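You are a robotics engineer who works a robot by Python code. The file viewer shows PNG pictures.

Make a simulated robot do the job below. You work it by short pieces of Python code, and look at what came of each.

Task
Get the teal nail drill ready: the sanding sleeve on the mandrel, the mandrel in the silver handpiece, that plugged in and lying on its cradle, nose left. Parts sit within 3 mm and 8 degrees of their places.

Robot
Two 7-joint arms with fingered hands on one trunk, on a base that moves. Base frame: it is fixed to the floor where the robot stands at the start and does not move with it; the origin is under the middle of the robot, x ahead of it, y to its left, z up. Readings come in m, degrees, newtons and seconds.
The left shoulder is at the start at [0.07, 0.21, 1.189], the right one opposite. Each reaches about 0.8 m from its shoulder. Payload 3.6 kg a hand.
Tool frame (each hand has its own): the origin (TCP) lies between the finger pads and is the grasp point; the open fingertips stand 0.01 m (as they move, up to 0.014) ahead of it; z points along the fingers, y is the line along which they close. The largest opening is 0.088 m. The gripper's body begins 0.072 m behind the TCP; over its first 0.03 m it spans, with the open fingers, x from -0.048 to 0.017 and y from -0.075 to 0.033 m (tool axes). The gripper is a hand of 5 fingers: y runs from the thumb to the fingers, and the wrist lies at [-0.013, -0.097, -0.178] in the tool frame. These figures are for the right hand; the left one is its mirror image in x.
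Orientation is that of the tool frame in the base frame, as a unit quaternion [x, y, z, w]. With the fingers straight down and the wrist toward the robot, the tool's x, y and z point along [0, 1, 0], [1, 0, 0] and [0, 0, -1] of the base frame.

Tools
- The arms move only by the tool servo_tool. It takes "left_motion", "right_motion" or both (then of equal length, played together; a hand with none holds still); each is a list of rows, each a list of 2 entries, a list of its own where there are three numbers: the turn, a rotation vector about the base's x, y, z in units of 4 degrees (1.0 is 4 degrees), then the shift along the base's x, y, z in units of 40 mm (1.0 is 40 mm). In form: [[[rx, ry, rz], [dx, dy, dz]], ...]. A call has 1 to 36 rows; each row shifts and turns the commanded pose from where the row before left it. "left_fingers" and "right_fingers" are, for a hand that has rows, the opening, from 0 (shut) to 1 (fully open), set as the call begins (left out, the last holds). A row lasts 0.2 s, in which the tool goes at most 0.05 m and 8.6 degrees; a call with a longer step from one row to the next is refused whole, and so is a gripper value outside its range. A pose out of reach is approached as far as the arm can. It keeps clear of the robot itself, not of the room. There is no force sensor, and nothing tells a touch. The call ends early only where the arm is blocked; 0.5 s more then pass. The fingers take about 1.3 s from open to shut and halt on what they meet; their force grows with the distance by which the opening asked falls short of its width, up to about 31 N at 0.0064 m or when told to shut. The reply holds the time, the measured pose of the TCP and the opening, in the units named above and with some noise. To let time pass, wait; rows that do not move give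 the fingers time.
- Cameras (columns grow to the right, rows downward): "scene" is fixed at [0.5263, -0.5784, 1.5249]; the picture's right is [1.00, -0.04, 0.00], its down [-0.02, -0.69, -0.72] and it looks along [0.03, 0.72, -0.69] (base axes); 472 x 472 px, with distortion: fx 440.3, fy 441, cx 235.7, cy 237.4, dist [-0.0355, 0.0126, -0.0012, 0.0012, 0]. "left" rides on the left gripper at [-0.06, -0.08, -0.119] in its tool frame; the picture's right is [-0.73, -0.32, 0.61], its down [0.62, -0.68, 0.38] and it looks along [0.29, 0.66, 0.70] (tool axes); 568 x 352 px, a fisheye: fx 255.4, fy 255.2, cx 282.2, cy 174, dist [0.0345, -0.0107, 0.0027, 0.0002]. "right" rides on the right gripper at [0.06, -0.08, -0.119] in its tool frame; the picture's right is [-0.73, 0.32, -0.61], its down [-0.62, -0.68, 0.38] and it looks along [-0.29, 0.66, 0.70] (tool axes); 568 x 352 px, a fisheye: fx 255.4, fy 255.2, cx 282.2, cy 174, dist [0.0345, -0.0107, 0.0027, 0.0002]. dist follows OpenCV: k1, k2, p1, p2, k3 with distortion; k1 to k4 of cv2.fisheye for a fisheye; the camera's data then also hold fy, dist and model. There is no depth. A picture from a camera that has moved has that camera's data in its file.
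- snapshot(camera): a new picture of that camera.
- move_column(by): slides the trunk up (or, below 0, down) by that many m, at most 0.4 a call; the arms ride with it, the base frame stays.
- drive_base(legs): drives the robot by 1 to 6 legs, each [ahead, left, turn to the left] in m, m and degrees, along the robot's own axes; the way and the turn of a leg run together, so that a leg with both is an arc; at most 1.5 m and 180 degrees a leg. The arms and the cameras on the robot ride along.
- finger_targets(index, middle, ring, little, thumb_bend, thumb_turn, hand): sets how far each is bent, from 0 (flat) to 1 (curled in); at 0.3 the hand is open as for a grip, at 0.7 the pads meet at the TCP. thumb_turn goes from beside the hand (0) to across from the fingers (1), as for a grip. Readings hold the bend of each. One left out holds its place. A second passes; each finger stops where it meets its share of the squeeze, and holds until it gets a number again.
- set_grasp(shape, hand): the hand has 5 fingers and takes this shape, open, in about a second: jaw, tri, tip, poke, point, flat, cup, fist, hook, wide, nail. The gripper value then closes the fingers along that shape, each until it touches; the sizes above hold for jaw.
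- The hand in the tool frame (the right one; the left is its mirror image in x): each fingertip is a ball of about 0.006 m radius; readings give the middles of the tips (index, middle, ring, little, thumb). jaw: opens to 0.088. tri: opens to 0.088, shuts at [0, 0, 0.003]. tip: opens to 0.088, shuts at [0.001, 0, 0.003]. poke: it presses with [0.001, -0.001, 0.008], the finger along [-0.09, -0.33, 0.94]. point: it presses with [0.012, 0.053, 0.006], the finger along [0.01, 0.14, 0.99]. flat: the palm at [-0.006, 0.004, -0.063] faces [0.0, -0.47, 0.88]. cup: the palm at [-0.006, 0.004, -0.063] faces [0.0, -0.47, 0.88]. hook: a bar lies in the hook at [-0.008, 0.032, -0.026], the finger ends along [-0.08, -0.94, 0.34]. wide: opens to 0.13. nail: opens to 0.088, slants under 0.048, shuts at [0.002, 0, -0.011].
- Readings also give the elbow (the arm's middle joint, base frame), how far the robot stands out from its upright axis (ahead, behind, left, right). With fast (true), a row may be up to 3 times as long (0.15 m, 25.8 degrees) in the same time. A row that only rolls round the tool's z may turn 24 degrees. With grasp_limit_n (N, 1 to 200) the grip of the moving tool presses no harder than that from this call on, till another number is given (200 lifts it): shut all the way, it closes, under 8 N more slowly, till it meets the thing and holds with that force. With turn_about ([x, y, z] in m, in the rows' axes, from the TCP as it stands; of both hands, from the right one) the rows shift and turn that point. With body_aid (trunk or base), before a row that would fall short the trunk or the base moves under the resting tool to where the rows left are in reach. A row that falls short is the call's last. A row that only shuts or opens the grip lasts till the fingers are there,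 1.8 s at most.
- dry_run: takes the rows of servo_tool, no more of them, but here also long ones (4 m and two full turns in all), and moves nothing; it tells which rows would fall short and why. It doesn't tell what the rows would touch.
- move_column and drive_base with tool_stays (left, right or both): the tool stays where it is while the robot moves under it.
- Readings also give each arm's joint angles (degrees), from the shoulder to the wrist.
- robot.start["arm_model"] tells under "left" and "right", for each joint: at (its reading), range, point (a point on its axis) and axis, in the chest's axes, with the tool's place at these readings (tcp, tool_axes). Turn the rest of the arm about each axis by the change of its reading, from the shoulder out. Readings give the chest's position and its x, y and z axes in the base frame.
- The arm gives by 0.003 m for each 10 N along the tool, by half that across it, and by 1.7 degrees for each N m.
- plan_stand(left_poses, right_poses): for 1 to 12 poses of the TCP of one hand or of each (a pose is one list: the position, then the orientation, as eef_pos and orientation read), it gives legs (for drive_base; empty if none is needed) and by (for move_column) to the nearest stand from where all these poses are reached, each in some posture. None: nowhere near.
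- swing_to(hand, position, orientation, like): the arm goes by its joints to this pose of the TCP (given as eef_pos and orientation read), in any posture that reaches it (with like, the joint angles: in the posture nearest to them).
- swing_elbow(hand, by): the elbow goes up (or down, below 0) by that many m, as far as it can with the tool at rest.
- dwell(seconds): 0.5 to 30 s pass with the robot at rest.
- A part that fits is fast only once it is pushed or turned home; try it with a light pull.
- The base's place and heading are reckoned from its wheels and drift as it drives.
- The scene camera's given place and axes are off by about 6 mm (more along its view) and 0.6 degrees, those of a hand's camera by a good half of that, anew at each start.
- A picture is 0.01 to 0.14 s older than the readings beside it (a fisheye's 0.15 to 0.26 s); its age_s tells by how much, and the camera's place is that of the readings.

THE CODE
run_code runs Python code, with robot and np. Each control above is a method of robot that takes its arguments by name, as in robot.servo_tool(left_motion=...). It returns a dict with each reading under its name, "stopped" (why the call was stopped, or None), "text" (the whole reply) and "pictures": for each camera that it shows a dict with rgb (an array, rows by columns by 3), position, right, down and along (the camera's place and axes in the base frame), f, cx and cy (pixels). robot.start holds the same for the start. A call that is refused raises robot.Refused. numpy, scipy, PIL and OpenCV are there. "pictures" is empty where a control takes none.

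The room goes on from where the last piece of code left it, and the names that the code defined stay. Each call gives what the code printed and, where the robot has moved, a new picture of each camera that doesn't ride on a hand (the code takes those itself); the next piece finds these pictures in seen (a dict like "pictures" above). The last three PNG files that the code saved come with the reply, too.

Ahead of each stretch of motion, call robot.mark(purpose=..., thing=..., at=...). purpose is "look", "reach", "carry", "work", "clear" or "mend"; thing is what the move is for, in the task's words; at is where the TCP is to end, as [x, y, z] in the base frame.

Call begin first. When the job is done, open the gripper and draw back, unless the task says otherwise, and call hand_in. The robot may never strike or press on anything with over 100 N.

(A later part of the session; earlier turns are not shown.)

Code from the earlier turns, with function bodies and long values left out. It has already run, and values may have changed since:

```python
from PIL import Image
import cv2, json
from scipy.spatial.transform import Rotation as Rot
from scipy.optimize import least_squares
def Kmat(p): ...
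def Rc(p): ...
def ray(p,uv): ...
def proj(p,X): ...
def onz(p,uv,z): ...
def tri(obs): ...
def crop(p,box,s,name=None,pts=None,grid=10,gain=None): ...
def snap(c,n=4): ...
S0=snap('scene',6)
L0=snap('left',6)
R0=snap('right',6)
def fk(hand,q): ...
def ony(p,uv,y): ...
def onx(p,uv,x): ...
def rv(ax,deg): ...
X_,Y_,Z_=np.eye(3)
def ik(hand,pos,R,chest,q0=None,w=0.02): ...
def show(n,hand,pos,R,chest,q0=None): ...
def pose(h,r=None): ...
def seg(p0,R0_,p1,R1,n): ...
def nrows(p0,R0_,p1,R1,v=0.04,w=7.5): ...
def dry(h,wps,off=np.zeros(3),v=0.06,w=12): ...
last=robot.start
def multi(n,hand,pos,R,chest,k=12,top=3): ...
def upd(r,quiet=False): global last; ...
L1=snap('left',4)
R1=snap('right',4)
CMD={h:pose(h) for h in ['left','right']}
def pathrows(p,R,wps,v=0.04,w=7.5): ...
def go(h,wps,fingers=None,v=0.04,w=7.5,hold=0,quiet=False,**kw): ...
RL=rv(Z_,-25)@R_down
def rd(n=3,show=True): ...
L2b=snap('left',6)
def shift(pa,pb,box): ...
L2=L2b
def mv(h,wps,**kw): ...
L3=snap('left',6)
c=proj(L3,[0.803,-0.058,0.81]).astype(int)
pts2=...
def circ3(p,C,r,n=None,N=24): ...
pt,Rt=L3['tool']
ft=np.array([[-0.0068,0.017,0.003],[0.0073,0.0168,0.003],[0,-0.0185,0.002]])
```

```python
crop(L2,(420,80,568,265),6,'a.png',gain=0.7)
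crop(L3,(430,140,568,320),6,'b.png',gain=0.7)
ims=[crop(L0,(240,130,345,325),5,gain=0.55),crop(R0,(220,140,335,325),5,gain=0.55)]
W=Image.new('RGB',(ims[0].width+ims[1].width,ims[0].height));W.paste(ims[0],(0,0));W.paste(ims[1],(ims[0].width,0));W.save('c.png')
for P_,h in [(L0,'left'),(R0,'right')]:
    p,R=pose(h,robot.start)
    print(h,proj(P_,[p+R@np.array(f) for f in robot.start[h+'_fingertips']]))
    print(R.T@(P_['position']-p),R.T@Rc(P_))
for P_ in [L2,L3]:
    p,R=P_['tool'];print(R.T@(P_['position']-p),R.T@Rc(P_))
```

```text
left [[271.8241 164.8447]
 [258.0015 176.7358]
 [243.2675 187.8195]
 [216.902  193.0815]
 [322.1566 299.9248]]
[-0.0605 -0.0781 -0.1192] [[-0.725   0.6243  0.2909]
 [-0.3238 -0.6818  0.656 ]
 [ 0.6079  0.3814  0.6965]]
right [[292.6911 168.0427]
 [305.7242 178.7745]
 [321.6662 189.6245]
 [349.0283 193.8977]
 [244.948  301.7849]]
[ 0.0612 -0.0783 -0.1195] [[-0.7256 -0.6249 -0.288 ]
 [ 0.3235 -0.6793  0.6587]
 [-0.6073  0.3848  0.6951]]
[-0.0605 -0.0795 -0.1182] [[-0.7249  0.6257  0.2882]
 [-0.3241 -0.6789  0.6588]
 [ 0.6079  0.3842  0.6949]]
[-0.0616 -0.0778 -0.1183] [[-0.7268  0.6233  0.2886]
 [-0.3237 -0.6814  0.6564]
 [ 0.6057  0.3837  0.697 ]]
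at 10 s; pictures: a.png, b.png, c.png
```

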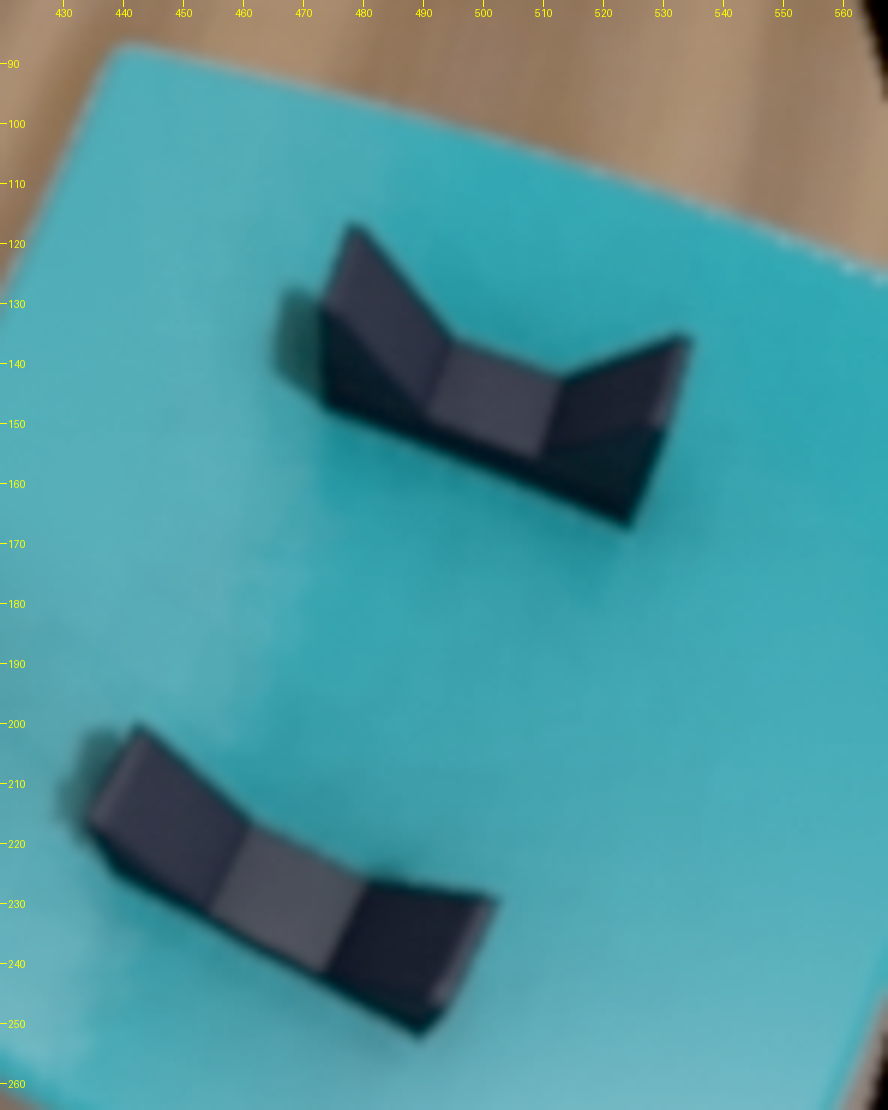

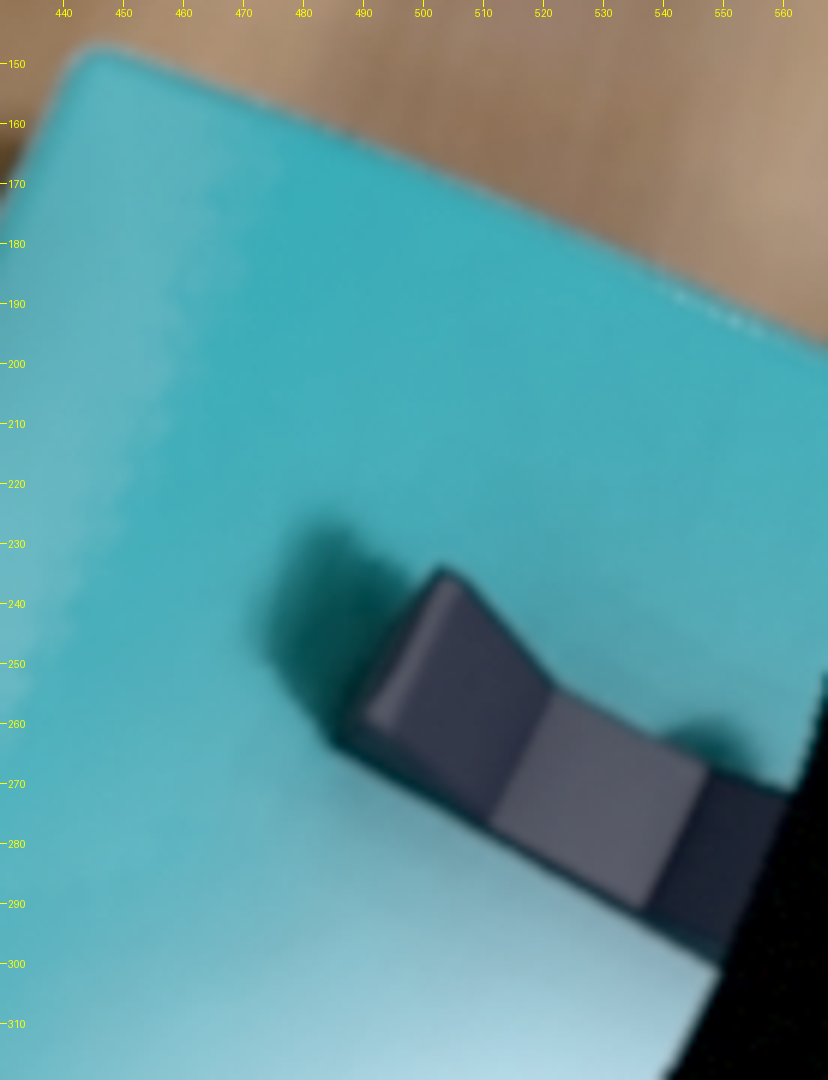

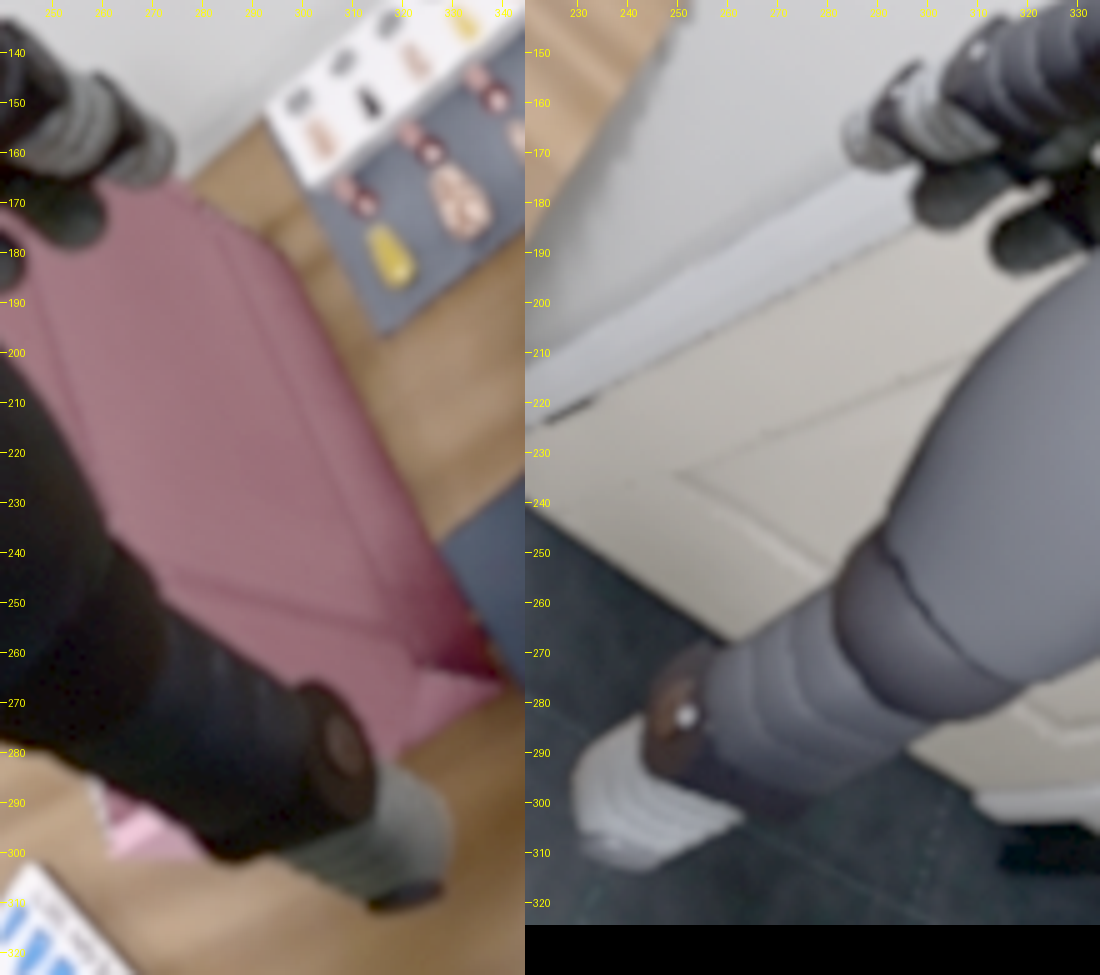

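```python
def orth(M):
    U,_,V=np.linalg.svd(M);return U@V
MR={'left':orth(np.array([[-0.7256,0.6244,0.2885],[-0.3237,-0.6805,0.6574],[0.6072,0.3835,0.6959]]))}
Mx=np.diag([-1.,1,1]);MR['right']=Mx@MR['left']@np.diag([-1.,1,1])
MP={'left':np.array([-0.0609,-0.0784,-0.1188]),'right':np.array([0.0609,-0.0784,-0.1188])}
print(MR['right'])
def camtool(p,h):
    R=Rc(p)@MR[h].T; return p['position']-R@MP[h],R
def withpose(p,pos,R):
    q=dict(p);q['position']=np.array(pos);q['right'],q['down'],q['along']=R[:,0],R[:,1],R[:,2];return q
def adj(p,d):   # d: 3 shift (mm, camera axes), 3 turn (deg, camera axes)
    R=Rc(p);return withpose(p,p['position']+R@d[:3]/1000,R@Rot.from_rotvec(d[3:],degrees=True).as_matrix())
VIEWS={'S0':(S0,'scene','W'),'L0':(L0,'left','A'),'R0':(R0,'right','A'),'L1':(L1,'left','B'),'R1':(R1,'right','B'),'L2':(L2,'left','B'),'L3':(L3,'left','B')}
OBS={
'mand_top':dict(S0=(360.4,299.8),R0=(177,88),L0=(399.8,89.5),L1=(407.8,116.8),R1=(126.4,68.5),L2=(338.4,200.0),L3=(292.3,290.0)),
'mand_fl':dict(L1=(409.8,122.2),R1=(125.4,74.2),L2=(344.3,204.3),L3=(303.0,290.0)),
'sleeve_top':dict(S0=(375.2,319.2),R0=(193,97.5),L0=(408.3,76.5),L1=(419.5,96.5),R1=(149.2,81.5),L2=(349.0,158.0),L3=(313.0,226.4)),
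'pl_a':dict(S0=(371.8,337.2),L0=(421.5,79),L1=(437,100),R1=(152.6,101.3),L2=(377.5,150.5),L3=(354,211)),
'pl_b':dict(S0=(385.3,329.6),R1=(157.3,86.8),L3=(313.3,211.8)),
'pl_c':dict(L0=(394,107),L1=(398.3,138.3),R1=(117.2,73.2),L2=(336,230.5),L3=(297.3,308.3)),
'pl_d':dict(S0=(346,309),L0=(409.8,109.8),L1=(419.7,144.3),L3=(339.7,317.8)),
'A_far_my':dict(L1=(461.8,125.2),R1=(101.8,86.3),L2=(442.3,199.5),L0=(434.3,89)),
'A_near_my':dict(L1=(485.5,146),L2=(502.8,229),L0=(449.7,100.5)),
'A_near_base_py':dict(L1=(479,161.3),L2=(489.3,252.7),L0=(447.8,112)),
'B_far_my':dict(L1=(493.7,95.3),R1=(128.5,110.7),L2=(478,116),L3=(503,233.2),L0=(456.3,69.7)),
'B_near_my':dict(L1=(518,113.8),L2=(535.2,135.5),L0=(471.7,80)),
'B_near_base_py':dict(L1=(511,130),L2=(524.5,167.8),L0=(469.7,92)),
'B_far_base_py':dict(L2=(473.3,147.8),L3=(484,263.3)),
'B_fl_far_my':dict(L2=(494.7,136),L3=(522,254),L1=(500.5,109.3)),
'B_fl_near_my':dict(L2=(513.2,142.3),L3=(547.8,267.5)),
'B_fl_far_py':dict(L2=(490.3,149),L3=(510.5,276.7)),
'B_fl_near_py':dict(L2=(509,155.8),L3=(535.8,290.7)),
'A_far_py':dict(S0=(324.2,293.5),R1=(97.3,82),R0=(163.7,100.3),L2=(433.5,215.5)),
'A_near_py':dict(S0=(306,293.8),R1=(78,95.5),L2=(494,247.5)),
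'A_near_base_my':dict(S0=(305.5,305.3),R1=(81.8,109.3),R0=(152.3,119.8)),
'B_far_py':dict(S0=(329.3,317),R1=(123.8,106.3),R0=(184.8,118.5),L2=(473,130),L3=(489.7,258.7)),
'B_near_py':dict(S0=(310.3,317.2),R1=(104.7,121.3),L2=(530.3,151)),
'B_near_base_my':dict(S0=(309.7,328.8),R1=(108.3,135),R0=(173.7,138)),
'socket':dict(R0=(156.7,162.3),L0=(492.7,114.7),R1=(87.2,168.8)),
}
TIPS=[('left',(-0.0068,0.017,0.003),(285,191)),('left',(0.0073,0.0168,0.003),(268.5,205)),('left',(0,-0.0185,0.002),(297,243.3)),
('left',(-0.0053,0.0491,0.002),(267,160)),('left',(0.0089,0.0503,0.003),(254,172.5)),('left',(0.023,0.0498,0),(238,182.5)),('left',(0,-0.05,0.001),(317.5,297)),
('right',(0.0053,0.0491,0.002),(290,166.3)),('right',(-0.0089,0.0503,0.003),(303.8,178.5)),('right',(-0.023,0.0498,0),(319,188.3)),('right',(0,-0.05,0.001),(241.3,300))]
HC={'left':L0,'right':R0}
def toolcam(h,d): return adj(withpose(HC[h],MP[h],MR[h]),d)
def BA(sv=(0.3,0.06),spx=0.45,verbose=True,extra=None):
    names=list(OBS);vn=[v for v in VIEWS if VIEWS[v][1]!='scene']
    X0=np.array([tri([(VIEWS[v][0],uv) for v,uv in OBS[n].items()])[0] for n in names])*1000
    def unpack(x):
        mt={'left':x[0:6],'right':x[6:12],'scene':x[12:18]};b=x[18:22];pv=x[22:22+6*len(vn)].reshape(-1,6);X=x[22+6*len(vn):].reshape(-1,3)/1000
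        cams={}
        for v,(p,c,g) in VIEWS.items():
            q=adj(p,mt[c])
            if c!='scene': q=adj(q,pv[vn.index(v)])
            if g=='A':
                Rz=rv(Z_,b[3]);q=withpose(q,Rz@q['position']+b[:3]/1000,Rz@Rc(q))
            cams[v]=q
        return mt,b,pv,X,cams
    def f(x):
        mt,b,pv,X,cams=unpack(x);res=[]
        for v in VIEWS:
            idx=[i for i,n in enumerate(names) if v in OBS[n]]
            if idx: res.append(((np.atleast_2d(proj(cams[v],X[idx]))-np.array([OBS[names[i]][v] for i in idx]))/spx).ravel())
        for h in ['left','right']:
            T=[t for t in TIPS if t[0]==h]
            res.append(((proj(toolcam(h,mt[h]),[t[1] for t in T])-np.array([t[2] for t in T]))/1.2).ravel())
        res+=[mt['left']/np.r_[[2.5]*3,[.3]*3],mt['right']/np.r_[[2.5]*3,[.3]*3],mt['scene']/np.r_[4,4,8,[.5]*3],b/np.r_[3,3,0.7,.3],(pv/np.r_[[sv[0]]*3,[sv[1]]*3]).ravel()]
        if extra: res.append(extra(dict(zip(names,X))))
        return np.concatenate(res)
    s=least_squares(f,np.r_[np.zeros(22+6*len(vn)),X0.ravel()],loss='soft_l1',f_scale=1.5,x_scale='jac',max_nfev=40)
    mt,b,pv,X,cams=unpack(s.x);PT=dict(zip(names,X))
    if verbose:
        print('cost',s.cost,'n',len(s.fun));print(mt,b);print(dict(zip(vn,np.round(pv,2).tolist())))
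        for n in names: print(n,np.round(PT[n]*1000,1),{v:np.round(proj(cams[v],PT[n])-uv,1).tolist() for v,uv in OBS[n].items()})
        for t in TIPS: print(t[0],np.round(proj(toolcam(t[0],mt[t[0]]),t[1])-t[2],1),end=' ')
    return mt,PT,cams
MT,PT,CAMS=BA()
```

```text
[[-0.7257 -0.6245 -0.2888]
 [ 0.3238 -0.6804  0.6575]
 [-0.6071  0.3836  0.696 ]]
cost 33.16107300721945 n 264
{'left': array([ 2.3888,  3.8961,  4.9988, -0.2899, -0.1551, -0.0247]), 'right': array([ 1.6091, -1.0329, -2.4151, -0.2139,  0.1604, -0.048 ]), 'scene': array([-0.1133,  2.2848, -1.2729, -0.2931, -0.187 , -0.0385])} [ 0.3674  0.5934 -0.066  -0.1797]
{'L0': [-0.0, 0.01, 0.03, 0.0, -0.01, 0.01], 'R0': [0.01, 0.01, -0.01, -0.0, 0.0, -0.0], 'L1': [-0.01, 0.09, -0.08, -0.01, 0.0, 0.02], 'R1': [-0.02, 0.05, -0.06, -0.01, -0.0, -0.0], 'L2': [-0.01, -0.7, 0.76, 0.03, 0.0, -0.06], 'L3': [-0.06, 0.37, -0.28, -0.03, -0.02, 0.02]}
mand_top [795.2 -39.3 819.8] {'S0': [0.5, -0.2], 'R0': [-0.2, -0.1], 'L0': [-0.1, -0.1], 'L1': [-0.3, -0.0], 'R1': [0.2, 0.1], 'L2': [0.3, -0.1], 'L3': [0.0, 0.2]}
mand_fl [796.2 -39.1 805.9] {'L1': [-0.5, -0.3], 'R1': [0.1, -0.3], 'L2': [0.4, 0.2], 'L3': [0.1, -0.1]}
sleeve_top [817.1 -78.4 806.7] {'S0': [-0.0, -0.0], 'R0': [0.2, 0.2], 'L0': [0.1, 0.1], 'L1': [-0.0, 0.3], 'R1': [0.1, 0.0], 'L2': [0.0, -0.2], 'L3': [-0.2, 0.1]}
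pl_a [ 809.4 -102.9  781. ] {'S0': [-0.1, 0.0], 'L0': [0.5, 0.3], 'L1': [0.4, -0.1], 'R1': [0.2, 0.1], 'L2': [-0.1, 0.0], 'L3': [-0.3, 0.1]}
pl_b [841.9 -85.5 780.2] {'S0': [0.1, -0.1], 'R1': [0.0, 0.1], 'L3': [0.0, 0.0]}
pl_c [803.9 -14.6 780.8] {'L0': [-0.3, -0.4], 'L1': [-0.5, 0.0], 'R1': [0.0, 0.2], 'L2': [0.4, -0.1], 'L3': [0.0, 0.1]}
pl_d [771.8 -32.2 780.2] {'S0': [-0.7, 0.1], 'L0': [-0.1, -0.0], 'L1': [0.4, 0.2], 'L3': [-0.3, -0.2]}
A_far_my [712.2 -64.3 861. ] {'L1': [0.4, -0.2], 'R1': [-0.0, -0.0], 'L2': [-0.2, 0.2], 'L0': [0.5, 0.1]}
A_near_my [676.5 -63.9 862.8] {'L1': [0.2, 0.1], 'L2': [-0.1, 0.1], 'L0': [0.2, -0.3]}
A_near_base_py [676.6 -54.4 840.7] {'L1': [-0.3, 0.2], 'L2': [0.2, -0.2], 'L0': [-0.4, 0.1]}
B_far_my [ 711.9 -118.5  861.6] {'L1': [0.1, -0.3], 'R1': [0.1, -0.1], 'L2': [-0.3, 0.3], 'L3': [0.2, -0.0], 'L0': [0.0, 0.1]}
B_near_my [ 676.2 -117.2  863.6] {'L1': [-0.1, 0.1], 'L2': [0.0, -0.0], 'L0': [0.1, -0.0]}
B_near_base_py [ 676.3 -108.4  841. ] {'L1': [-0.1, 0.4], 'L2': [0.1, -0.3], 'L0': [-0.5, 0.2]}
B_far_base_py [ 712.1 -109.   839.4] {'L2': [-0.2, 0.0], 'L3': [0.1, -0.0]}
B_fl_far_my [ 700.2 -118.1  846.8] {'L2': [0.2, -0.1], 'L3': [-0.2, 0.1], 'L1': [0.4, -0.1]}
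B_fl_near_my [ 687.8 -118.3  846.8] {'L2': [0.2, -0.1], 'L3': [-0.1, 0.0]}
B_fl_far_py [ 700.3 -108.7  846.6] {'L2': [0.0, -0.0], 'L3': [-0.0, 0.0]}
B_fl_near_py [ 687.9 -108.9  846.5] {'L2': [-0.2, 0.1], 'L3': [0.1, -0.0]}
A_far_py [712.3 -54.7 861.5] {'S0': [0.1, 0.3], 'R1': [0.1, -0.1], 'R0': [-0.2, -0.3], 'L2': [0.1, 0.0]}
A_near_py [676.6 -54.3 862.3] {'S0': [-0.2, 0.1], 'R1': [-0.7, -0.1], 'L2': [-0.1, -0.2]}
A_near_base_my [677.6 -63.2 839.4] {'S0': [0.2, -0.3], 'R1': [0.0, 0.3], 'R0': [-0.0, -0.1]}
B_far_py [ 712.1 -109.   861. ] {'S0': [0.1, 0.2], 'R1': [-0.1, 0.0], 'R0': [0.0, -0.0], 'L2': [-0.5, -0.0], 'L3': [0.2, 0.1]}
B_near_py [ 676.7 -108.3  861.8] {'S0': [-0.2, 0.1], 'R1': [-0.3, 0.0], 'L2': [-0.1, -0.1]}
B_near_base_my [ 677.5 -117.   838.3] {'S0': [0.1, -0.1], 'R1': [-0.0, -0.1], 'R0': [-0.0, 0.4]}
socket [ 633.4 -120.   807.4] {'R0': [0.1, -0.0], 'L0': [-0.0, 0.0], 'R1': [-0.1, 0.0]}
left [0.1 0.6] left [0.6 0. ] left [-0.7  2. ] left [ 0.7 -0.9] left [ 0.2 -1.4] left [ 0.5 -0.5] left [0.  0.4] right [0.7 0.4] right [-0.  -0.4] right [0.  0.2] right [-0.1 -0.9]
at 10 s; pictures: none, as the robot has not moved
```

```python
S3=snap('scene',8);R3=snap('right',8)
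def cal(p,c): return adj(p,MT[c])
pt,Rt=camtool(L3,'left');print(pt,L3['tool'][0],Rot.from_matrix(Rt@RL.T).as_rotvec(degrees=True))
tipsW=[pt+Rt@f for f in ft]
S3c=cal(S3,'scene');R3c=cal(R3,'right')
print(proj(S3c,tipsW),proj(R3c,tipsW))
crop(S3,(345,275,415,345),15,'a.png',gain=0.6,grid=5,pts=np.vstack([circ3(S3c,t,0.006,N=12) for t in tipsW]))
crop(R3,(110,35,185,105),14,'b.png',gain=0.6,grid=5,pts=np.vstack([circ3(R3c,t,0.006,N=12) for t in tipsW]))
```

```text
[ 0.8136 -0.0772  0.8434] [ 0.8136 -0.0763  0.8441] [ 0.0284  0.405  -0.1047]
[[385.3955 313.818 ]
 [386.5335 308.2773]
 [367.6037 304.961 ]] [[162.8564  70.3752]
 [159.7105  64.3295]
 [142.2133  69.8194]]
at 10 s; pictures: a.png, b.png
```

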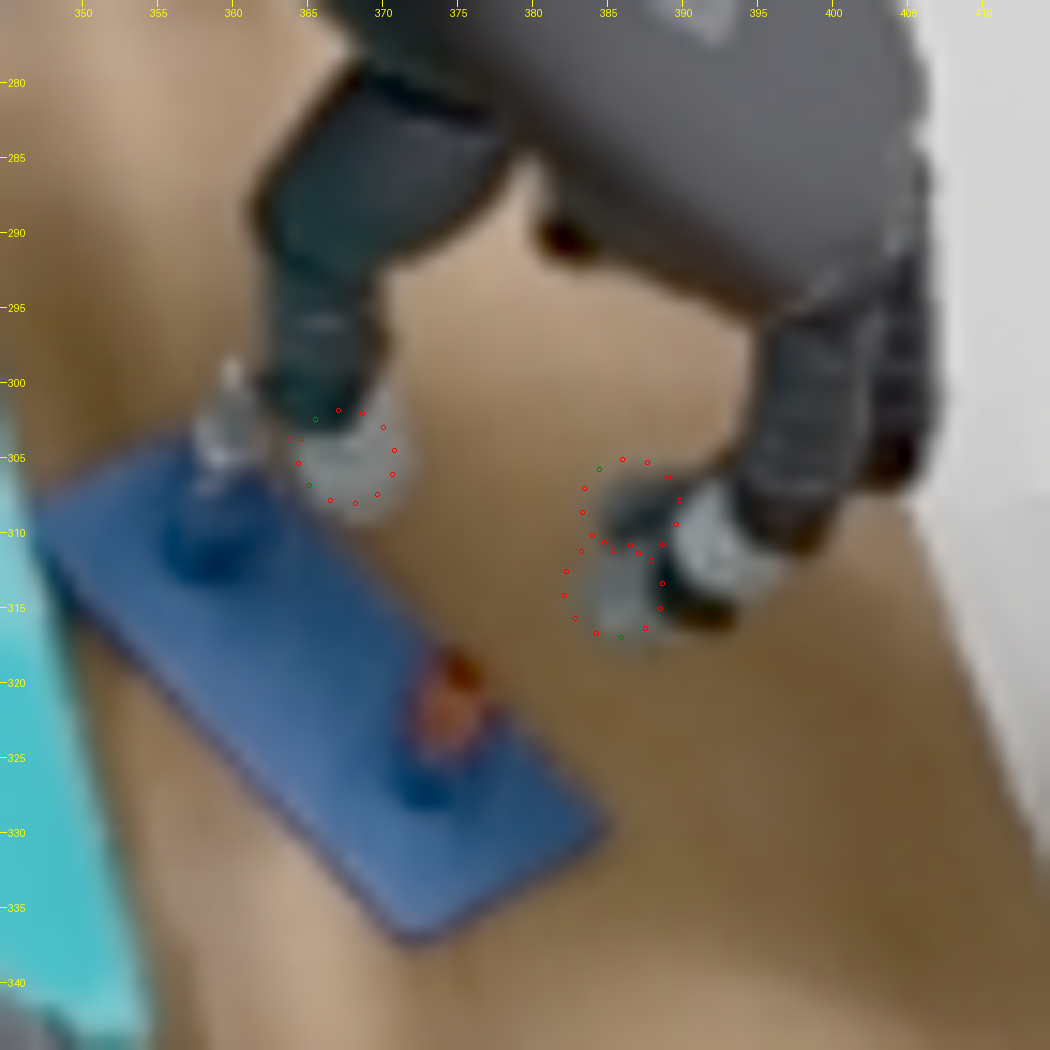

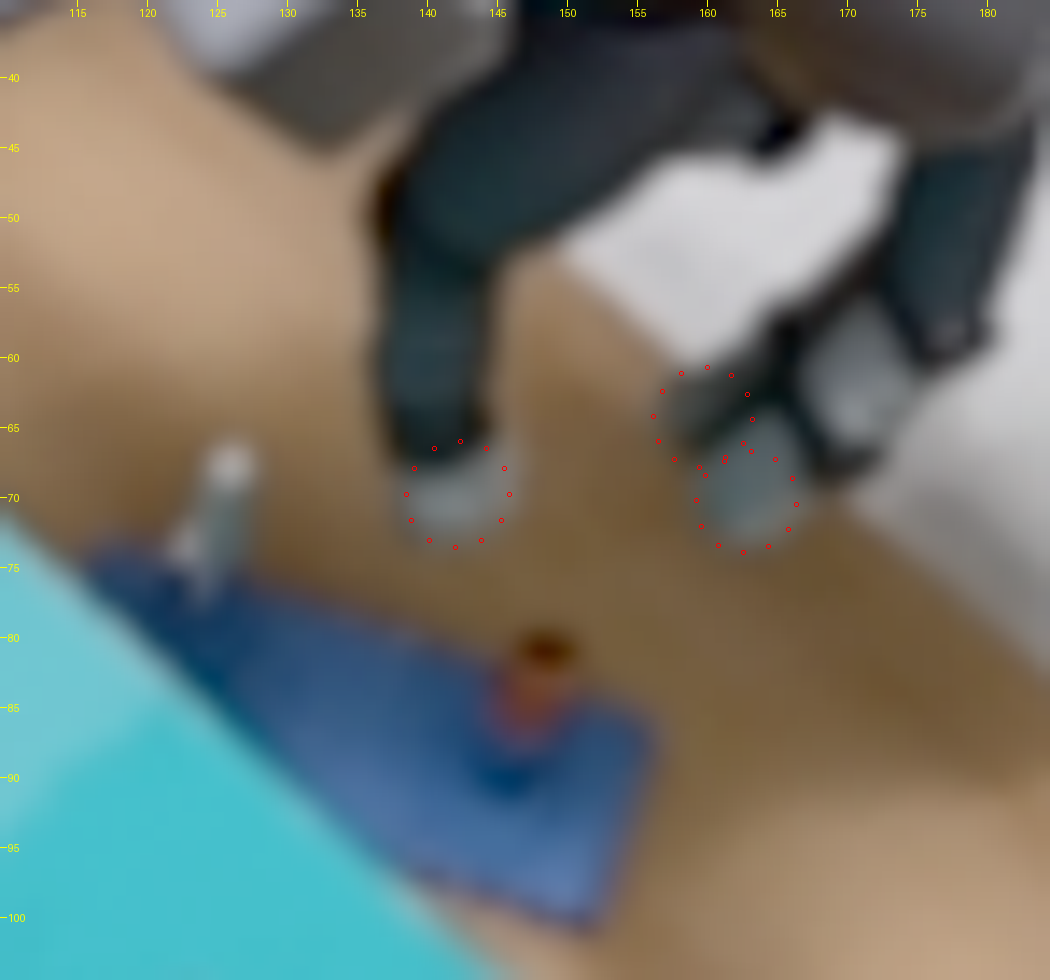

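```python
def ring(p,C,r,n=(0,0,1),N=28): return circ3(p,C,r,n,N)
def panel(ims,name):
    W=Image.new('RGB',(sum(i.width for i in ims),max(i.height for i in ims)));x=0
    for i in ims: W.paste(i,(x,0));x+=i.width
    W.save(name)
def around(p,X,h=18,s=14,pts=None,gain=0.6):
    c=np.round(proj(p,X)).astype(int)
    return crop(p,(c[0]-h,c[1]-h,c[0]+h,c[1]+h),s,pts=pts,gain=gain,grid=5)
sl=PT['sleeve_top'].copy();md=PT['mand_top'].copy()
def slpts(c,sl,L=0.013): return np.vstack([ring(c,sl,0.0045),ring(c,sl,0.0034,N=14),ring(c,sl-[0,0,L],0.0045),ring(c,[sl[0],sl[1],0.7805],0.005)])
def mdpts(c,md): return np.vstack([ring(c,md,0.003,N=16),ring(c,md-[0,0,0.0135],0.0045),ring(c,[md[0],md[1],0.7945],0.006),ring(c,[md[0],md[1],0.7805],0.006)])
panel([around(CAMS[v],sl-[0,0,.011],pts=slpts(CAMS[v],sl),h=18,s=14) for v in ['L2','L3']],'a.png')
panel([around(CAMS[v],md-[0,0,.018],pts=mdpts(CAMS[v],md),h=22,s=12) for v in ['L2','L3']],'b.png')
panel([around(CAMS['L3'],sl-[0,0,.011],h=18,s=14),around(CAMS['L3'],md-[0,0,.018],h=22,s=12)],'c.png')
```

```text
at 10 s; pictures: a.png, b.png, c.png
```

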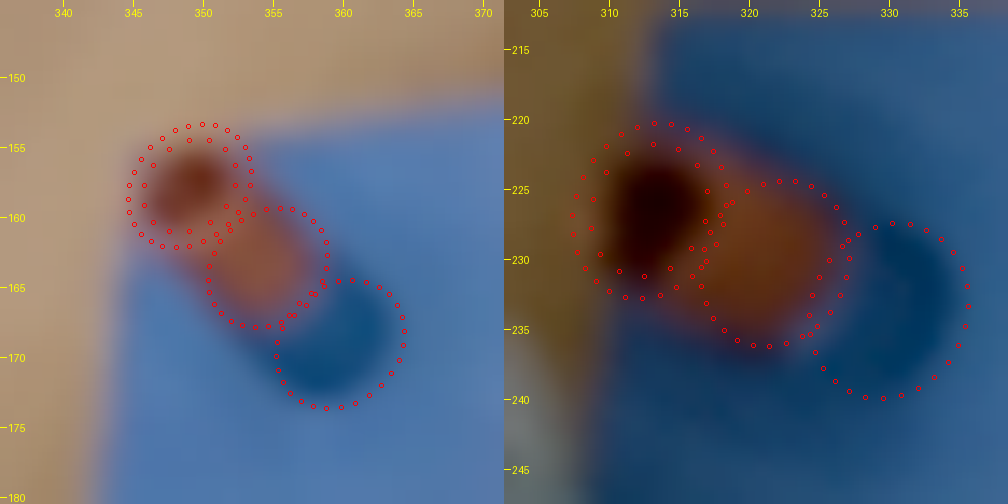

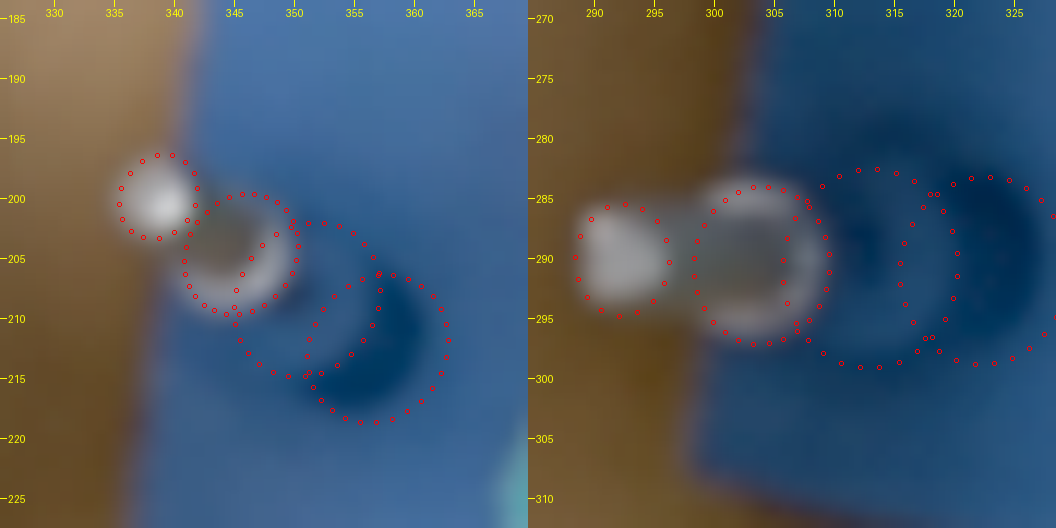

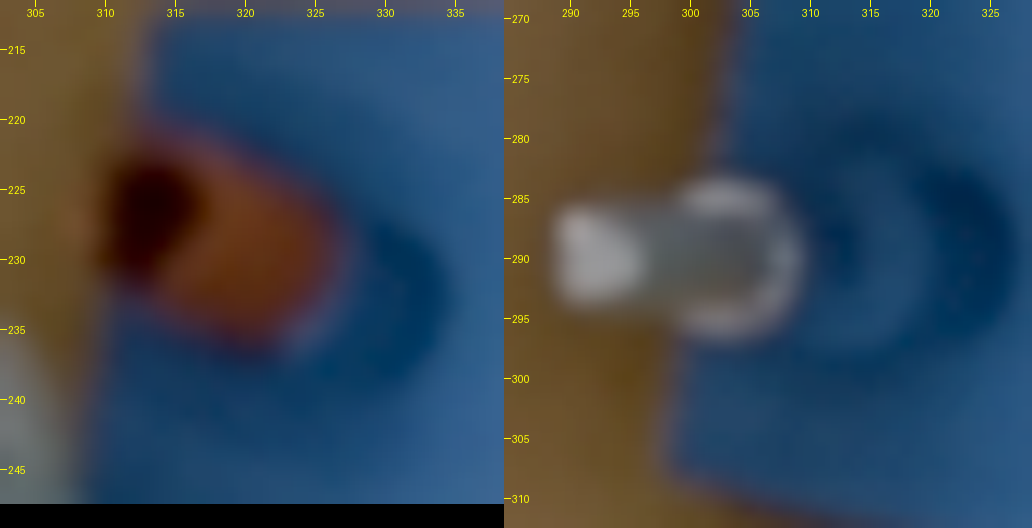

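```python
def toolfrom(pc,h):  # tool pose from a calibrated camera
    tc=toolcam(h,MT[h]);R=Rc(pc)@Rc(tc).T;return pc['position']-R@tc['position'],R
def mvfrom(h,cur,wps,**kw):
    CMD[h]=cur;return go(h,wps,**kw)
cur=toolfrom(CAMS['L3'],'left');print(cur[0])
tgt=np.array([sl[0],sl[1],0.804])-RL@np.array([0.0003,0.0005,0])
robot.mark(purpose='reach',thing='sanding sleeve',at=tgt.round(4).tolist())
r=mvfrom('left',cur,[(tgt+[0,0,0.018],RL),(tgt,RL)],fingers=0.2,v=0.012,hold=2)
L4=snap('left',8);L4['tool']=pose('left');S4=snap('scene',8)
L4c=cal(L4,'left');print(toolfrom(L4c,'left')[0],tgt,last['left_fingertips'])
crop(L4,(245,175,345,325),7,'a.png',gain=0.6)
crop(L4,(245,175,345,325),7,'b.png',gain=0.6,pts=np.vstack([slpts(L4c,sl),mdpts(L4c,md),proj(L4c,[PT['pl_'+k] for k in 'abcd'])]))
crop(S4,(345,285,405,345),15,'c.png',gain=0.6,grid=5)
```

```text
[ 0.8133 -0.0767  0.8435]
left rows 6 stopped None pos [ 0.8171 -0.0793  0.8054] err mm [ 0.6 -0.9  1.4] deg [-0.04 -0.16 -0.16] gap 0.0188 q [79.1, 2.7, -93.0, 42.8, 71.4, -44.2, 22.4]
{"left joints allow a turn about the tool's z of": [20.0, -50.0]}
[ 0.8167 -0.0775  0.8056] [ 0.8165 -0.0784  0.804 ] [[-0.0079, 0.0148, 0.0026], [0.0074, 0.0151, 0.0031], [0.0211, -0.0062, -0.0461], [0.0295, -0.0069, -0.0515], [0.0001, -0.015, 0.0012]]
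at 11 s; pictures: scene, a.png, b.png, c.png
```

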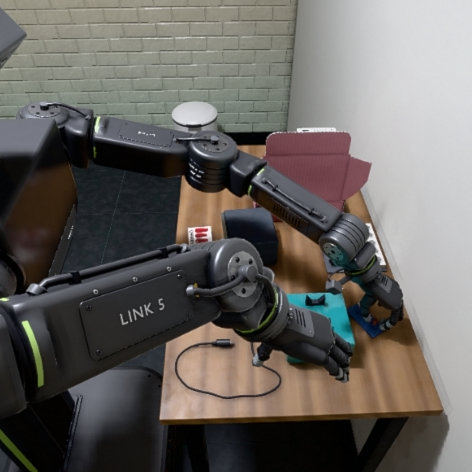

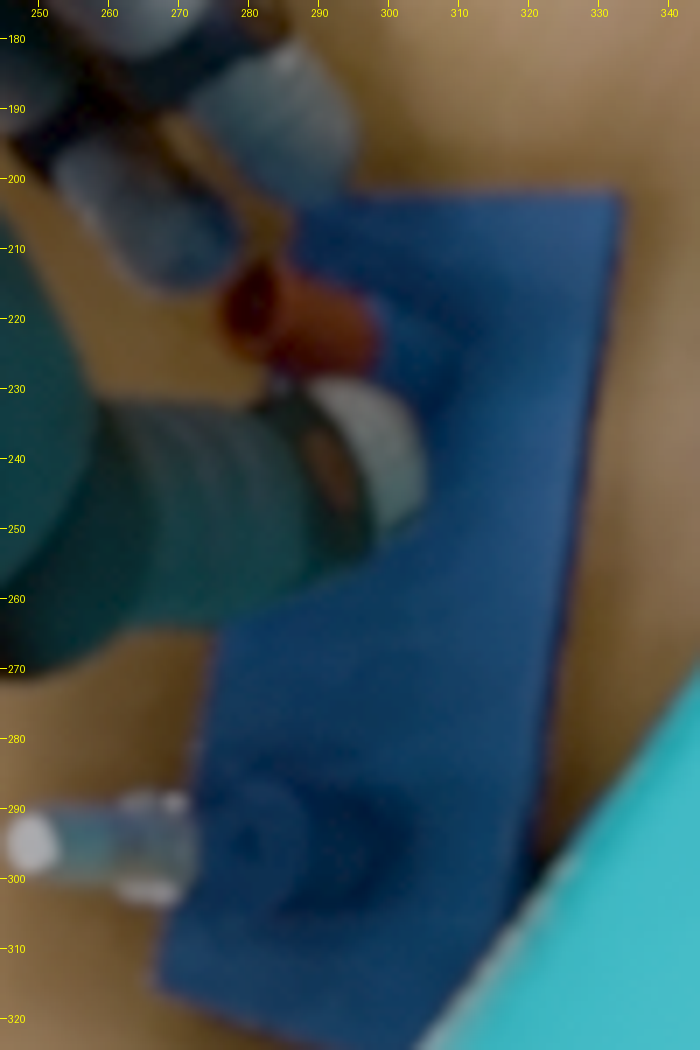

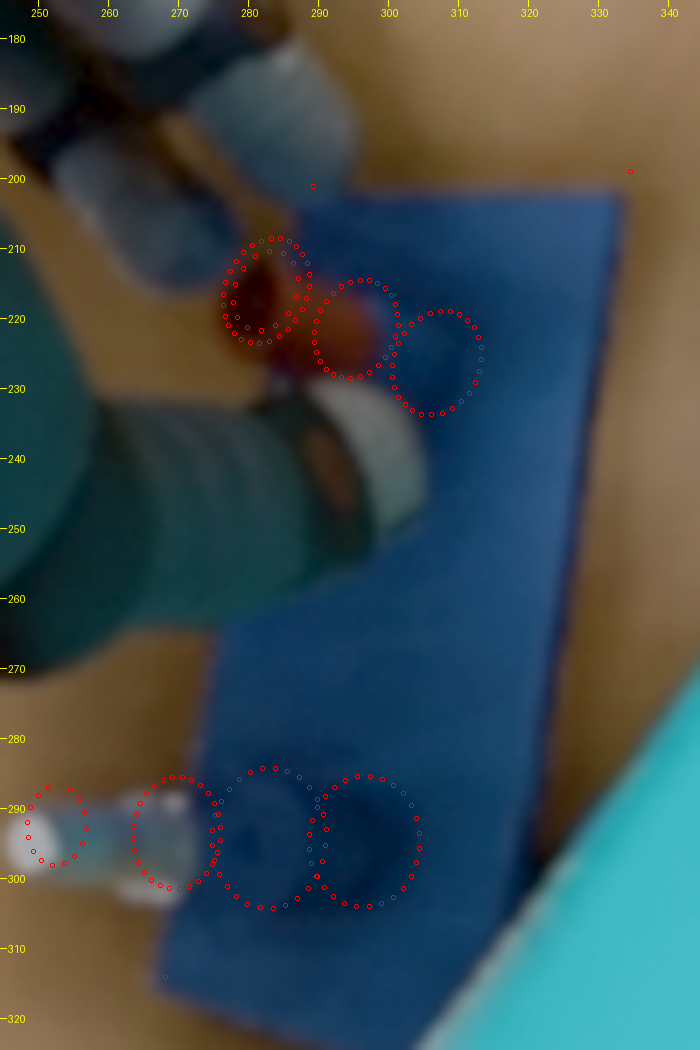

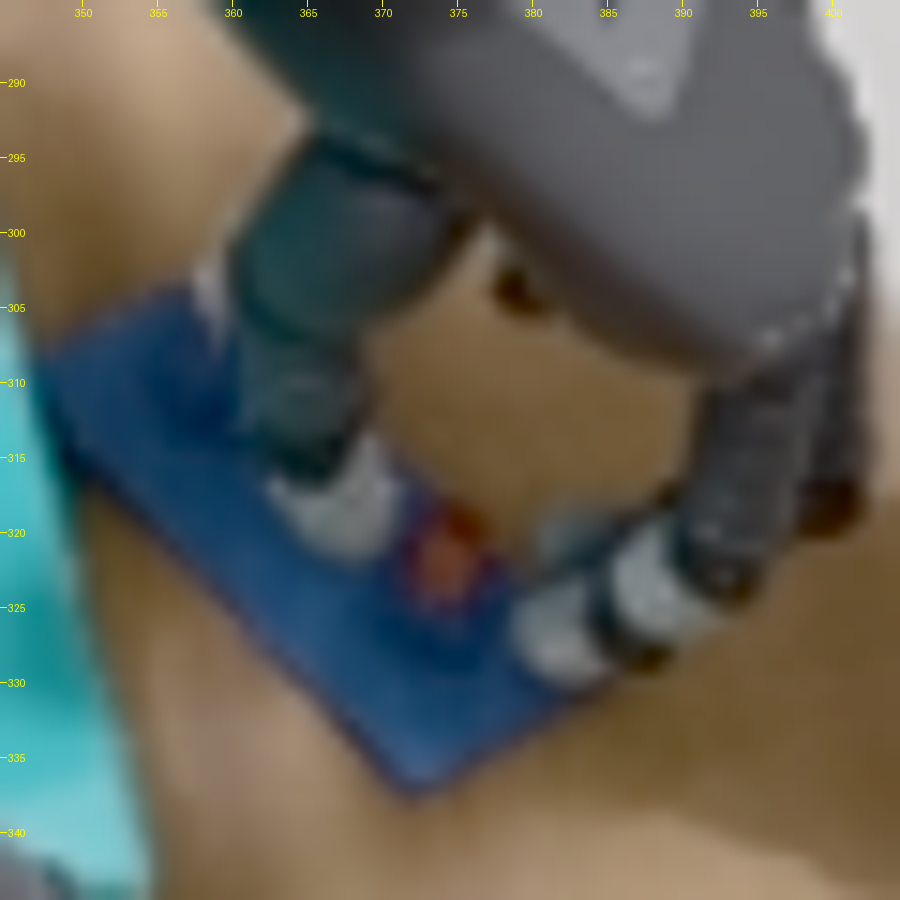

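```python
VIEWS['L4']=(L4,'left','B')
for n,uv in dict(sleeve_top=(280.6,218.0),mand_top=(248.9,295.0),mand_fl=(266.7,295.5),pl_a=(333.7,201.5),pl_c=(265.7,316)).items(): OBS[n]['L4']=uv
MT,PT,CAMS=BA(sv=(0.6,0.08),verbose=False)
print(MT)
for n in ['sleeve_top','mand_top','mand_fl','pl_a','pl_b','pl_c','pl_d']: print(n,np.round(PT[n]*1000,1),{v:np.round(proj(CAMS[v],PT[n])-uv,1).tolist() for v,uv in OBS[n].items()})
cur=toolfrom(CAMS['L4'],'left');print(cur[0],Rot.from_matrix(cur[1]@RL.T).as_rotvec(degrees=True))
print('sleeve top in tool',cur[1].T@(PT['sleeve_top']-cur[0])*1000)
print('mandrel - sleeve',(PT['mand_top']-PT['sleeve_top'])*1000)
```

```text
{'left': array([ 2.7099,  3.68  ,  4.1907, -0.2989, -0.244 ,  0.0128]), 'right': array([ 1.9888, -1.0786, -2.6602, -0.1777,  0.0318,  0.0538]), 'scene': array([ 0.4223,  2.5311,  1.1232, -0.2117, -0.2345, -0.043 ])}
sleeve_top [815.6 -77.9 808.6] {'S0': [-0.1, -0.0], 'R0': [0.2, 0.3], 'L0': [0.1, 0.1], 'L1': [0.0, 0.3], 'R1': [0.1, 0.1], 'L2': [-0.1, -0.2], 'L3': [-0.0, 0.0], 'L4': [-0.1, 0.1]}
mand_top [793.6 -39.1 822.4] {'S0': [0.4, -0.3], 'R0': [-0.2, -0.2], 'L0': [-0.0, -0.2], 'L1': [-0.2, -0.2], 'R1': [0.2, 0.1], 'L2': [0.0, -0.2], 'L3': [-0.2, 0.2], 'L4': [0.5, 0.1]}
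mand_fl [794.6 -38.8 808.2] {'L1': [-0.4, -0.3], 'R1': [0.1, -0.3], 'L2': [0.4, 0.3], 'L3': [0.2, 0.0], 'L4': [-0.1, -0.2]}
pl_a [ 807.9 -102.2  782.9] {'S0': [-0.2, 0.0], 'L0': [0.5, 0.4], 'L1': [0.4, 0.1], 'R1': [0.1, 0.1], 'L2': [-0.0, 0.2], 'L3': [-0.1, 0.2], 'L4': [-0.4, -0.3]}
pl_b [840.5 -84.8 782.2] {'S0': [0.1, -0.2], 'R1': [0.0, 0.1], 'L3': [0.0, 0.0]}
pl_c [802.4 -14.5 783.4] {'L0': [-0.3, -0.5], 'L1': [-0.4, -0.1], 'R1': [0.1, 0.2], 'L2': [0.1, -0.1], 'L3': [-0.1, 0.0], 'L4': [0.3, 0.2]}
pl_d [770.7 -31.9 782.4] {'S0': [-0.7, 0.1], 'L0': [-0.0, -0.0], 'L1': [0.4, 0.2], 'L3': [-0.3, -0.2]}
[ 0.8168 -0.0782  0.8053] [-0.0426 -0.2084 -0.1167]
sleeve top in tool [-0.2542 -1.1519 -3.2737]
mandrel - sleeve [-22.0395  38.7833  13.8079]
at 11 s; pictures: none, as the robot has not moved
```

```python
tgt=cur[0]+cur[1]@np.array([-0.0002,-0.0026,0.0])
r=mvfrom('left',cur,[(tgt,RL)],hold=1)
r=go('left',[(tgt,RL)],fingers=0.0,hold=2,grasp_limit_n=7)
print(last['left_fingertips'],last['left_bend'])
L5=snap('left',8);L5['tool']=pose('left');S5=snap('scene',8)
L5c=cal(L5,'left');print(toolfrom(L5c,'left')[0],tgt)
crop(L5,(240,175,345,325),7,'a.png',gain=0.6)
crop(L5,(260,190,320,250),16,'b.png',gain=0.55,grid=5)
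crop(S5,(345,285,405,345),15,'c.png',gain=0.6,grid=5)
```

```text
left rows 2 stopped None pos [ 0.8136 -0.0769  0.8061] err mm [-0.7  0.3  0.8] deg [ 0.06 -0.1   0.25] gap 0.0188 q [79.3, 3.6, -93.3, 44.6, 70.4, -44.6, 24.4]
{"left joints allow a turn about the tool's z of": [20.0, -50.0]}
left rows 3 stopped None pos [ 0.8136 -0.0769  0.8061] err mm [-0.7  0.3  0.8] deg [ 0.06 -0.1   0.25] gap 0.0029 q [79.3, 3.6, -93.3, 44.6, 70.4, -44.7, 24.4]
{"left joints allow a turn about the tool's z of": [20.0, -50.0]}
[[-0.0068, 0.005, 0.0032], [0.0066, 0.0047, 0.003], [0.0207, -0.0051, -0.0527], [0.0313, -0.0067, -0.0574], [0.0001, -0.0069, 0.0019]] [0.7, 0.71, 1.0, 1.0, 0.67, 1.0]
[ 0.815  -0.0764  0.8055] [ 0.8143 -0.0772  0.8053]
at 15 s; pictures: scene, a.png, b.png, c.png
```

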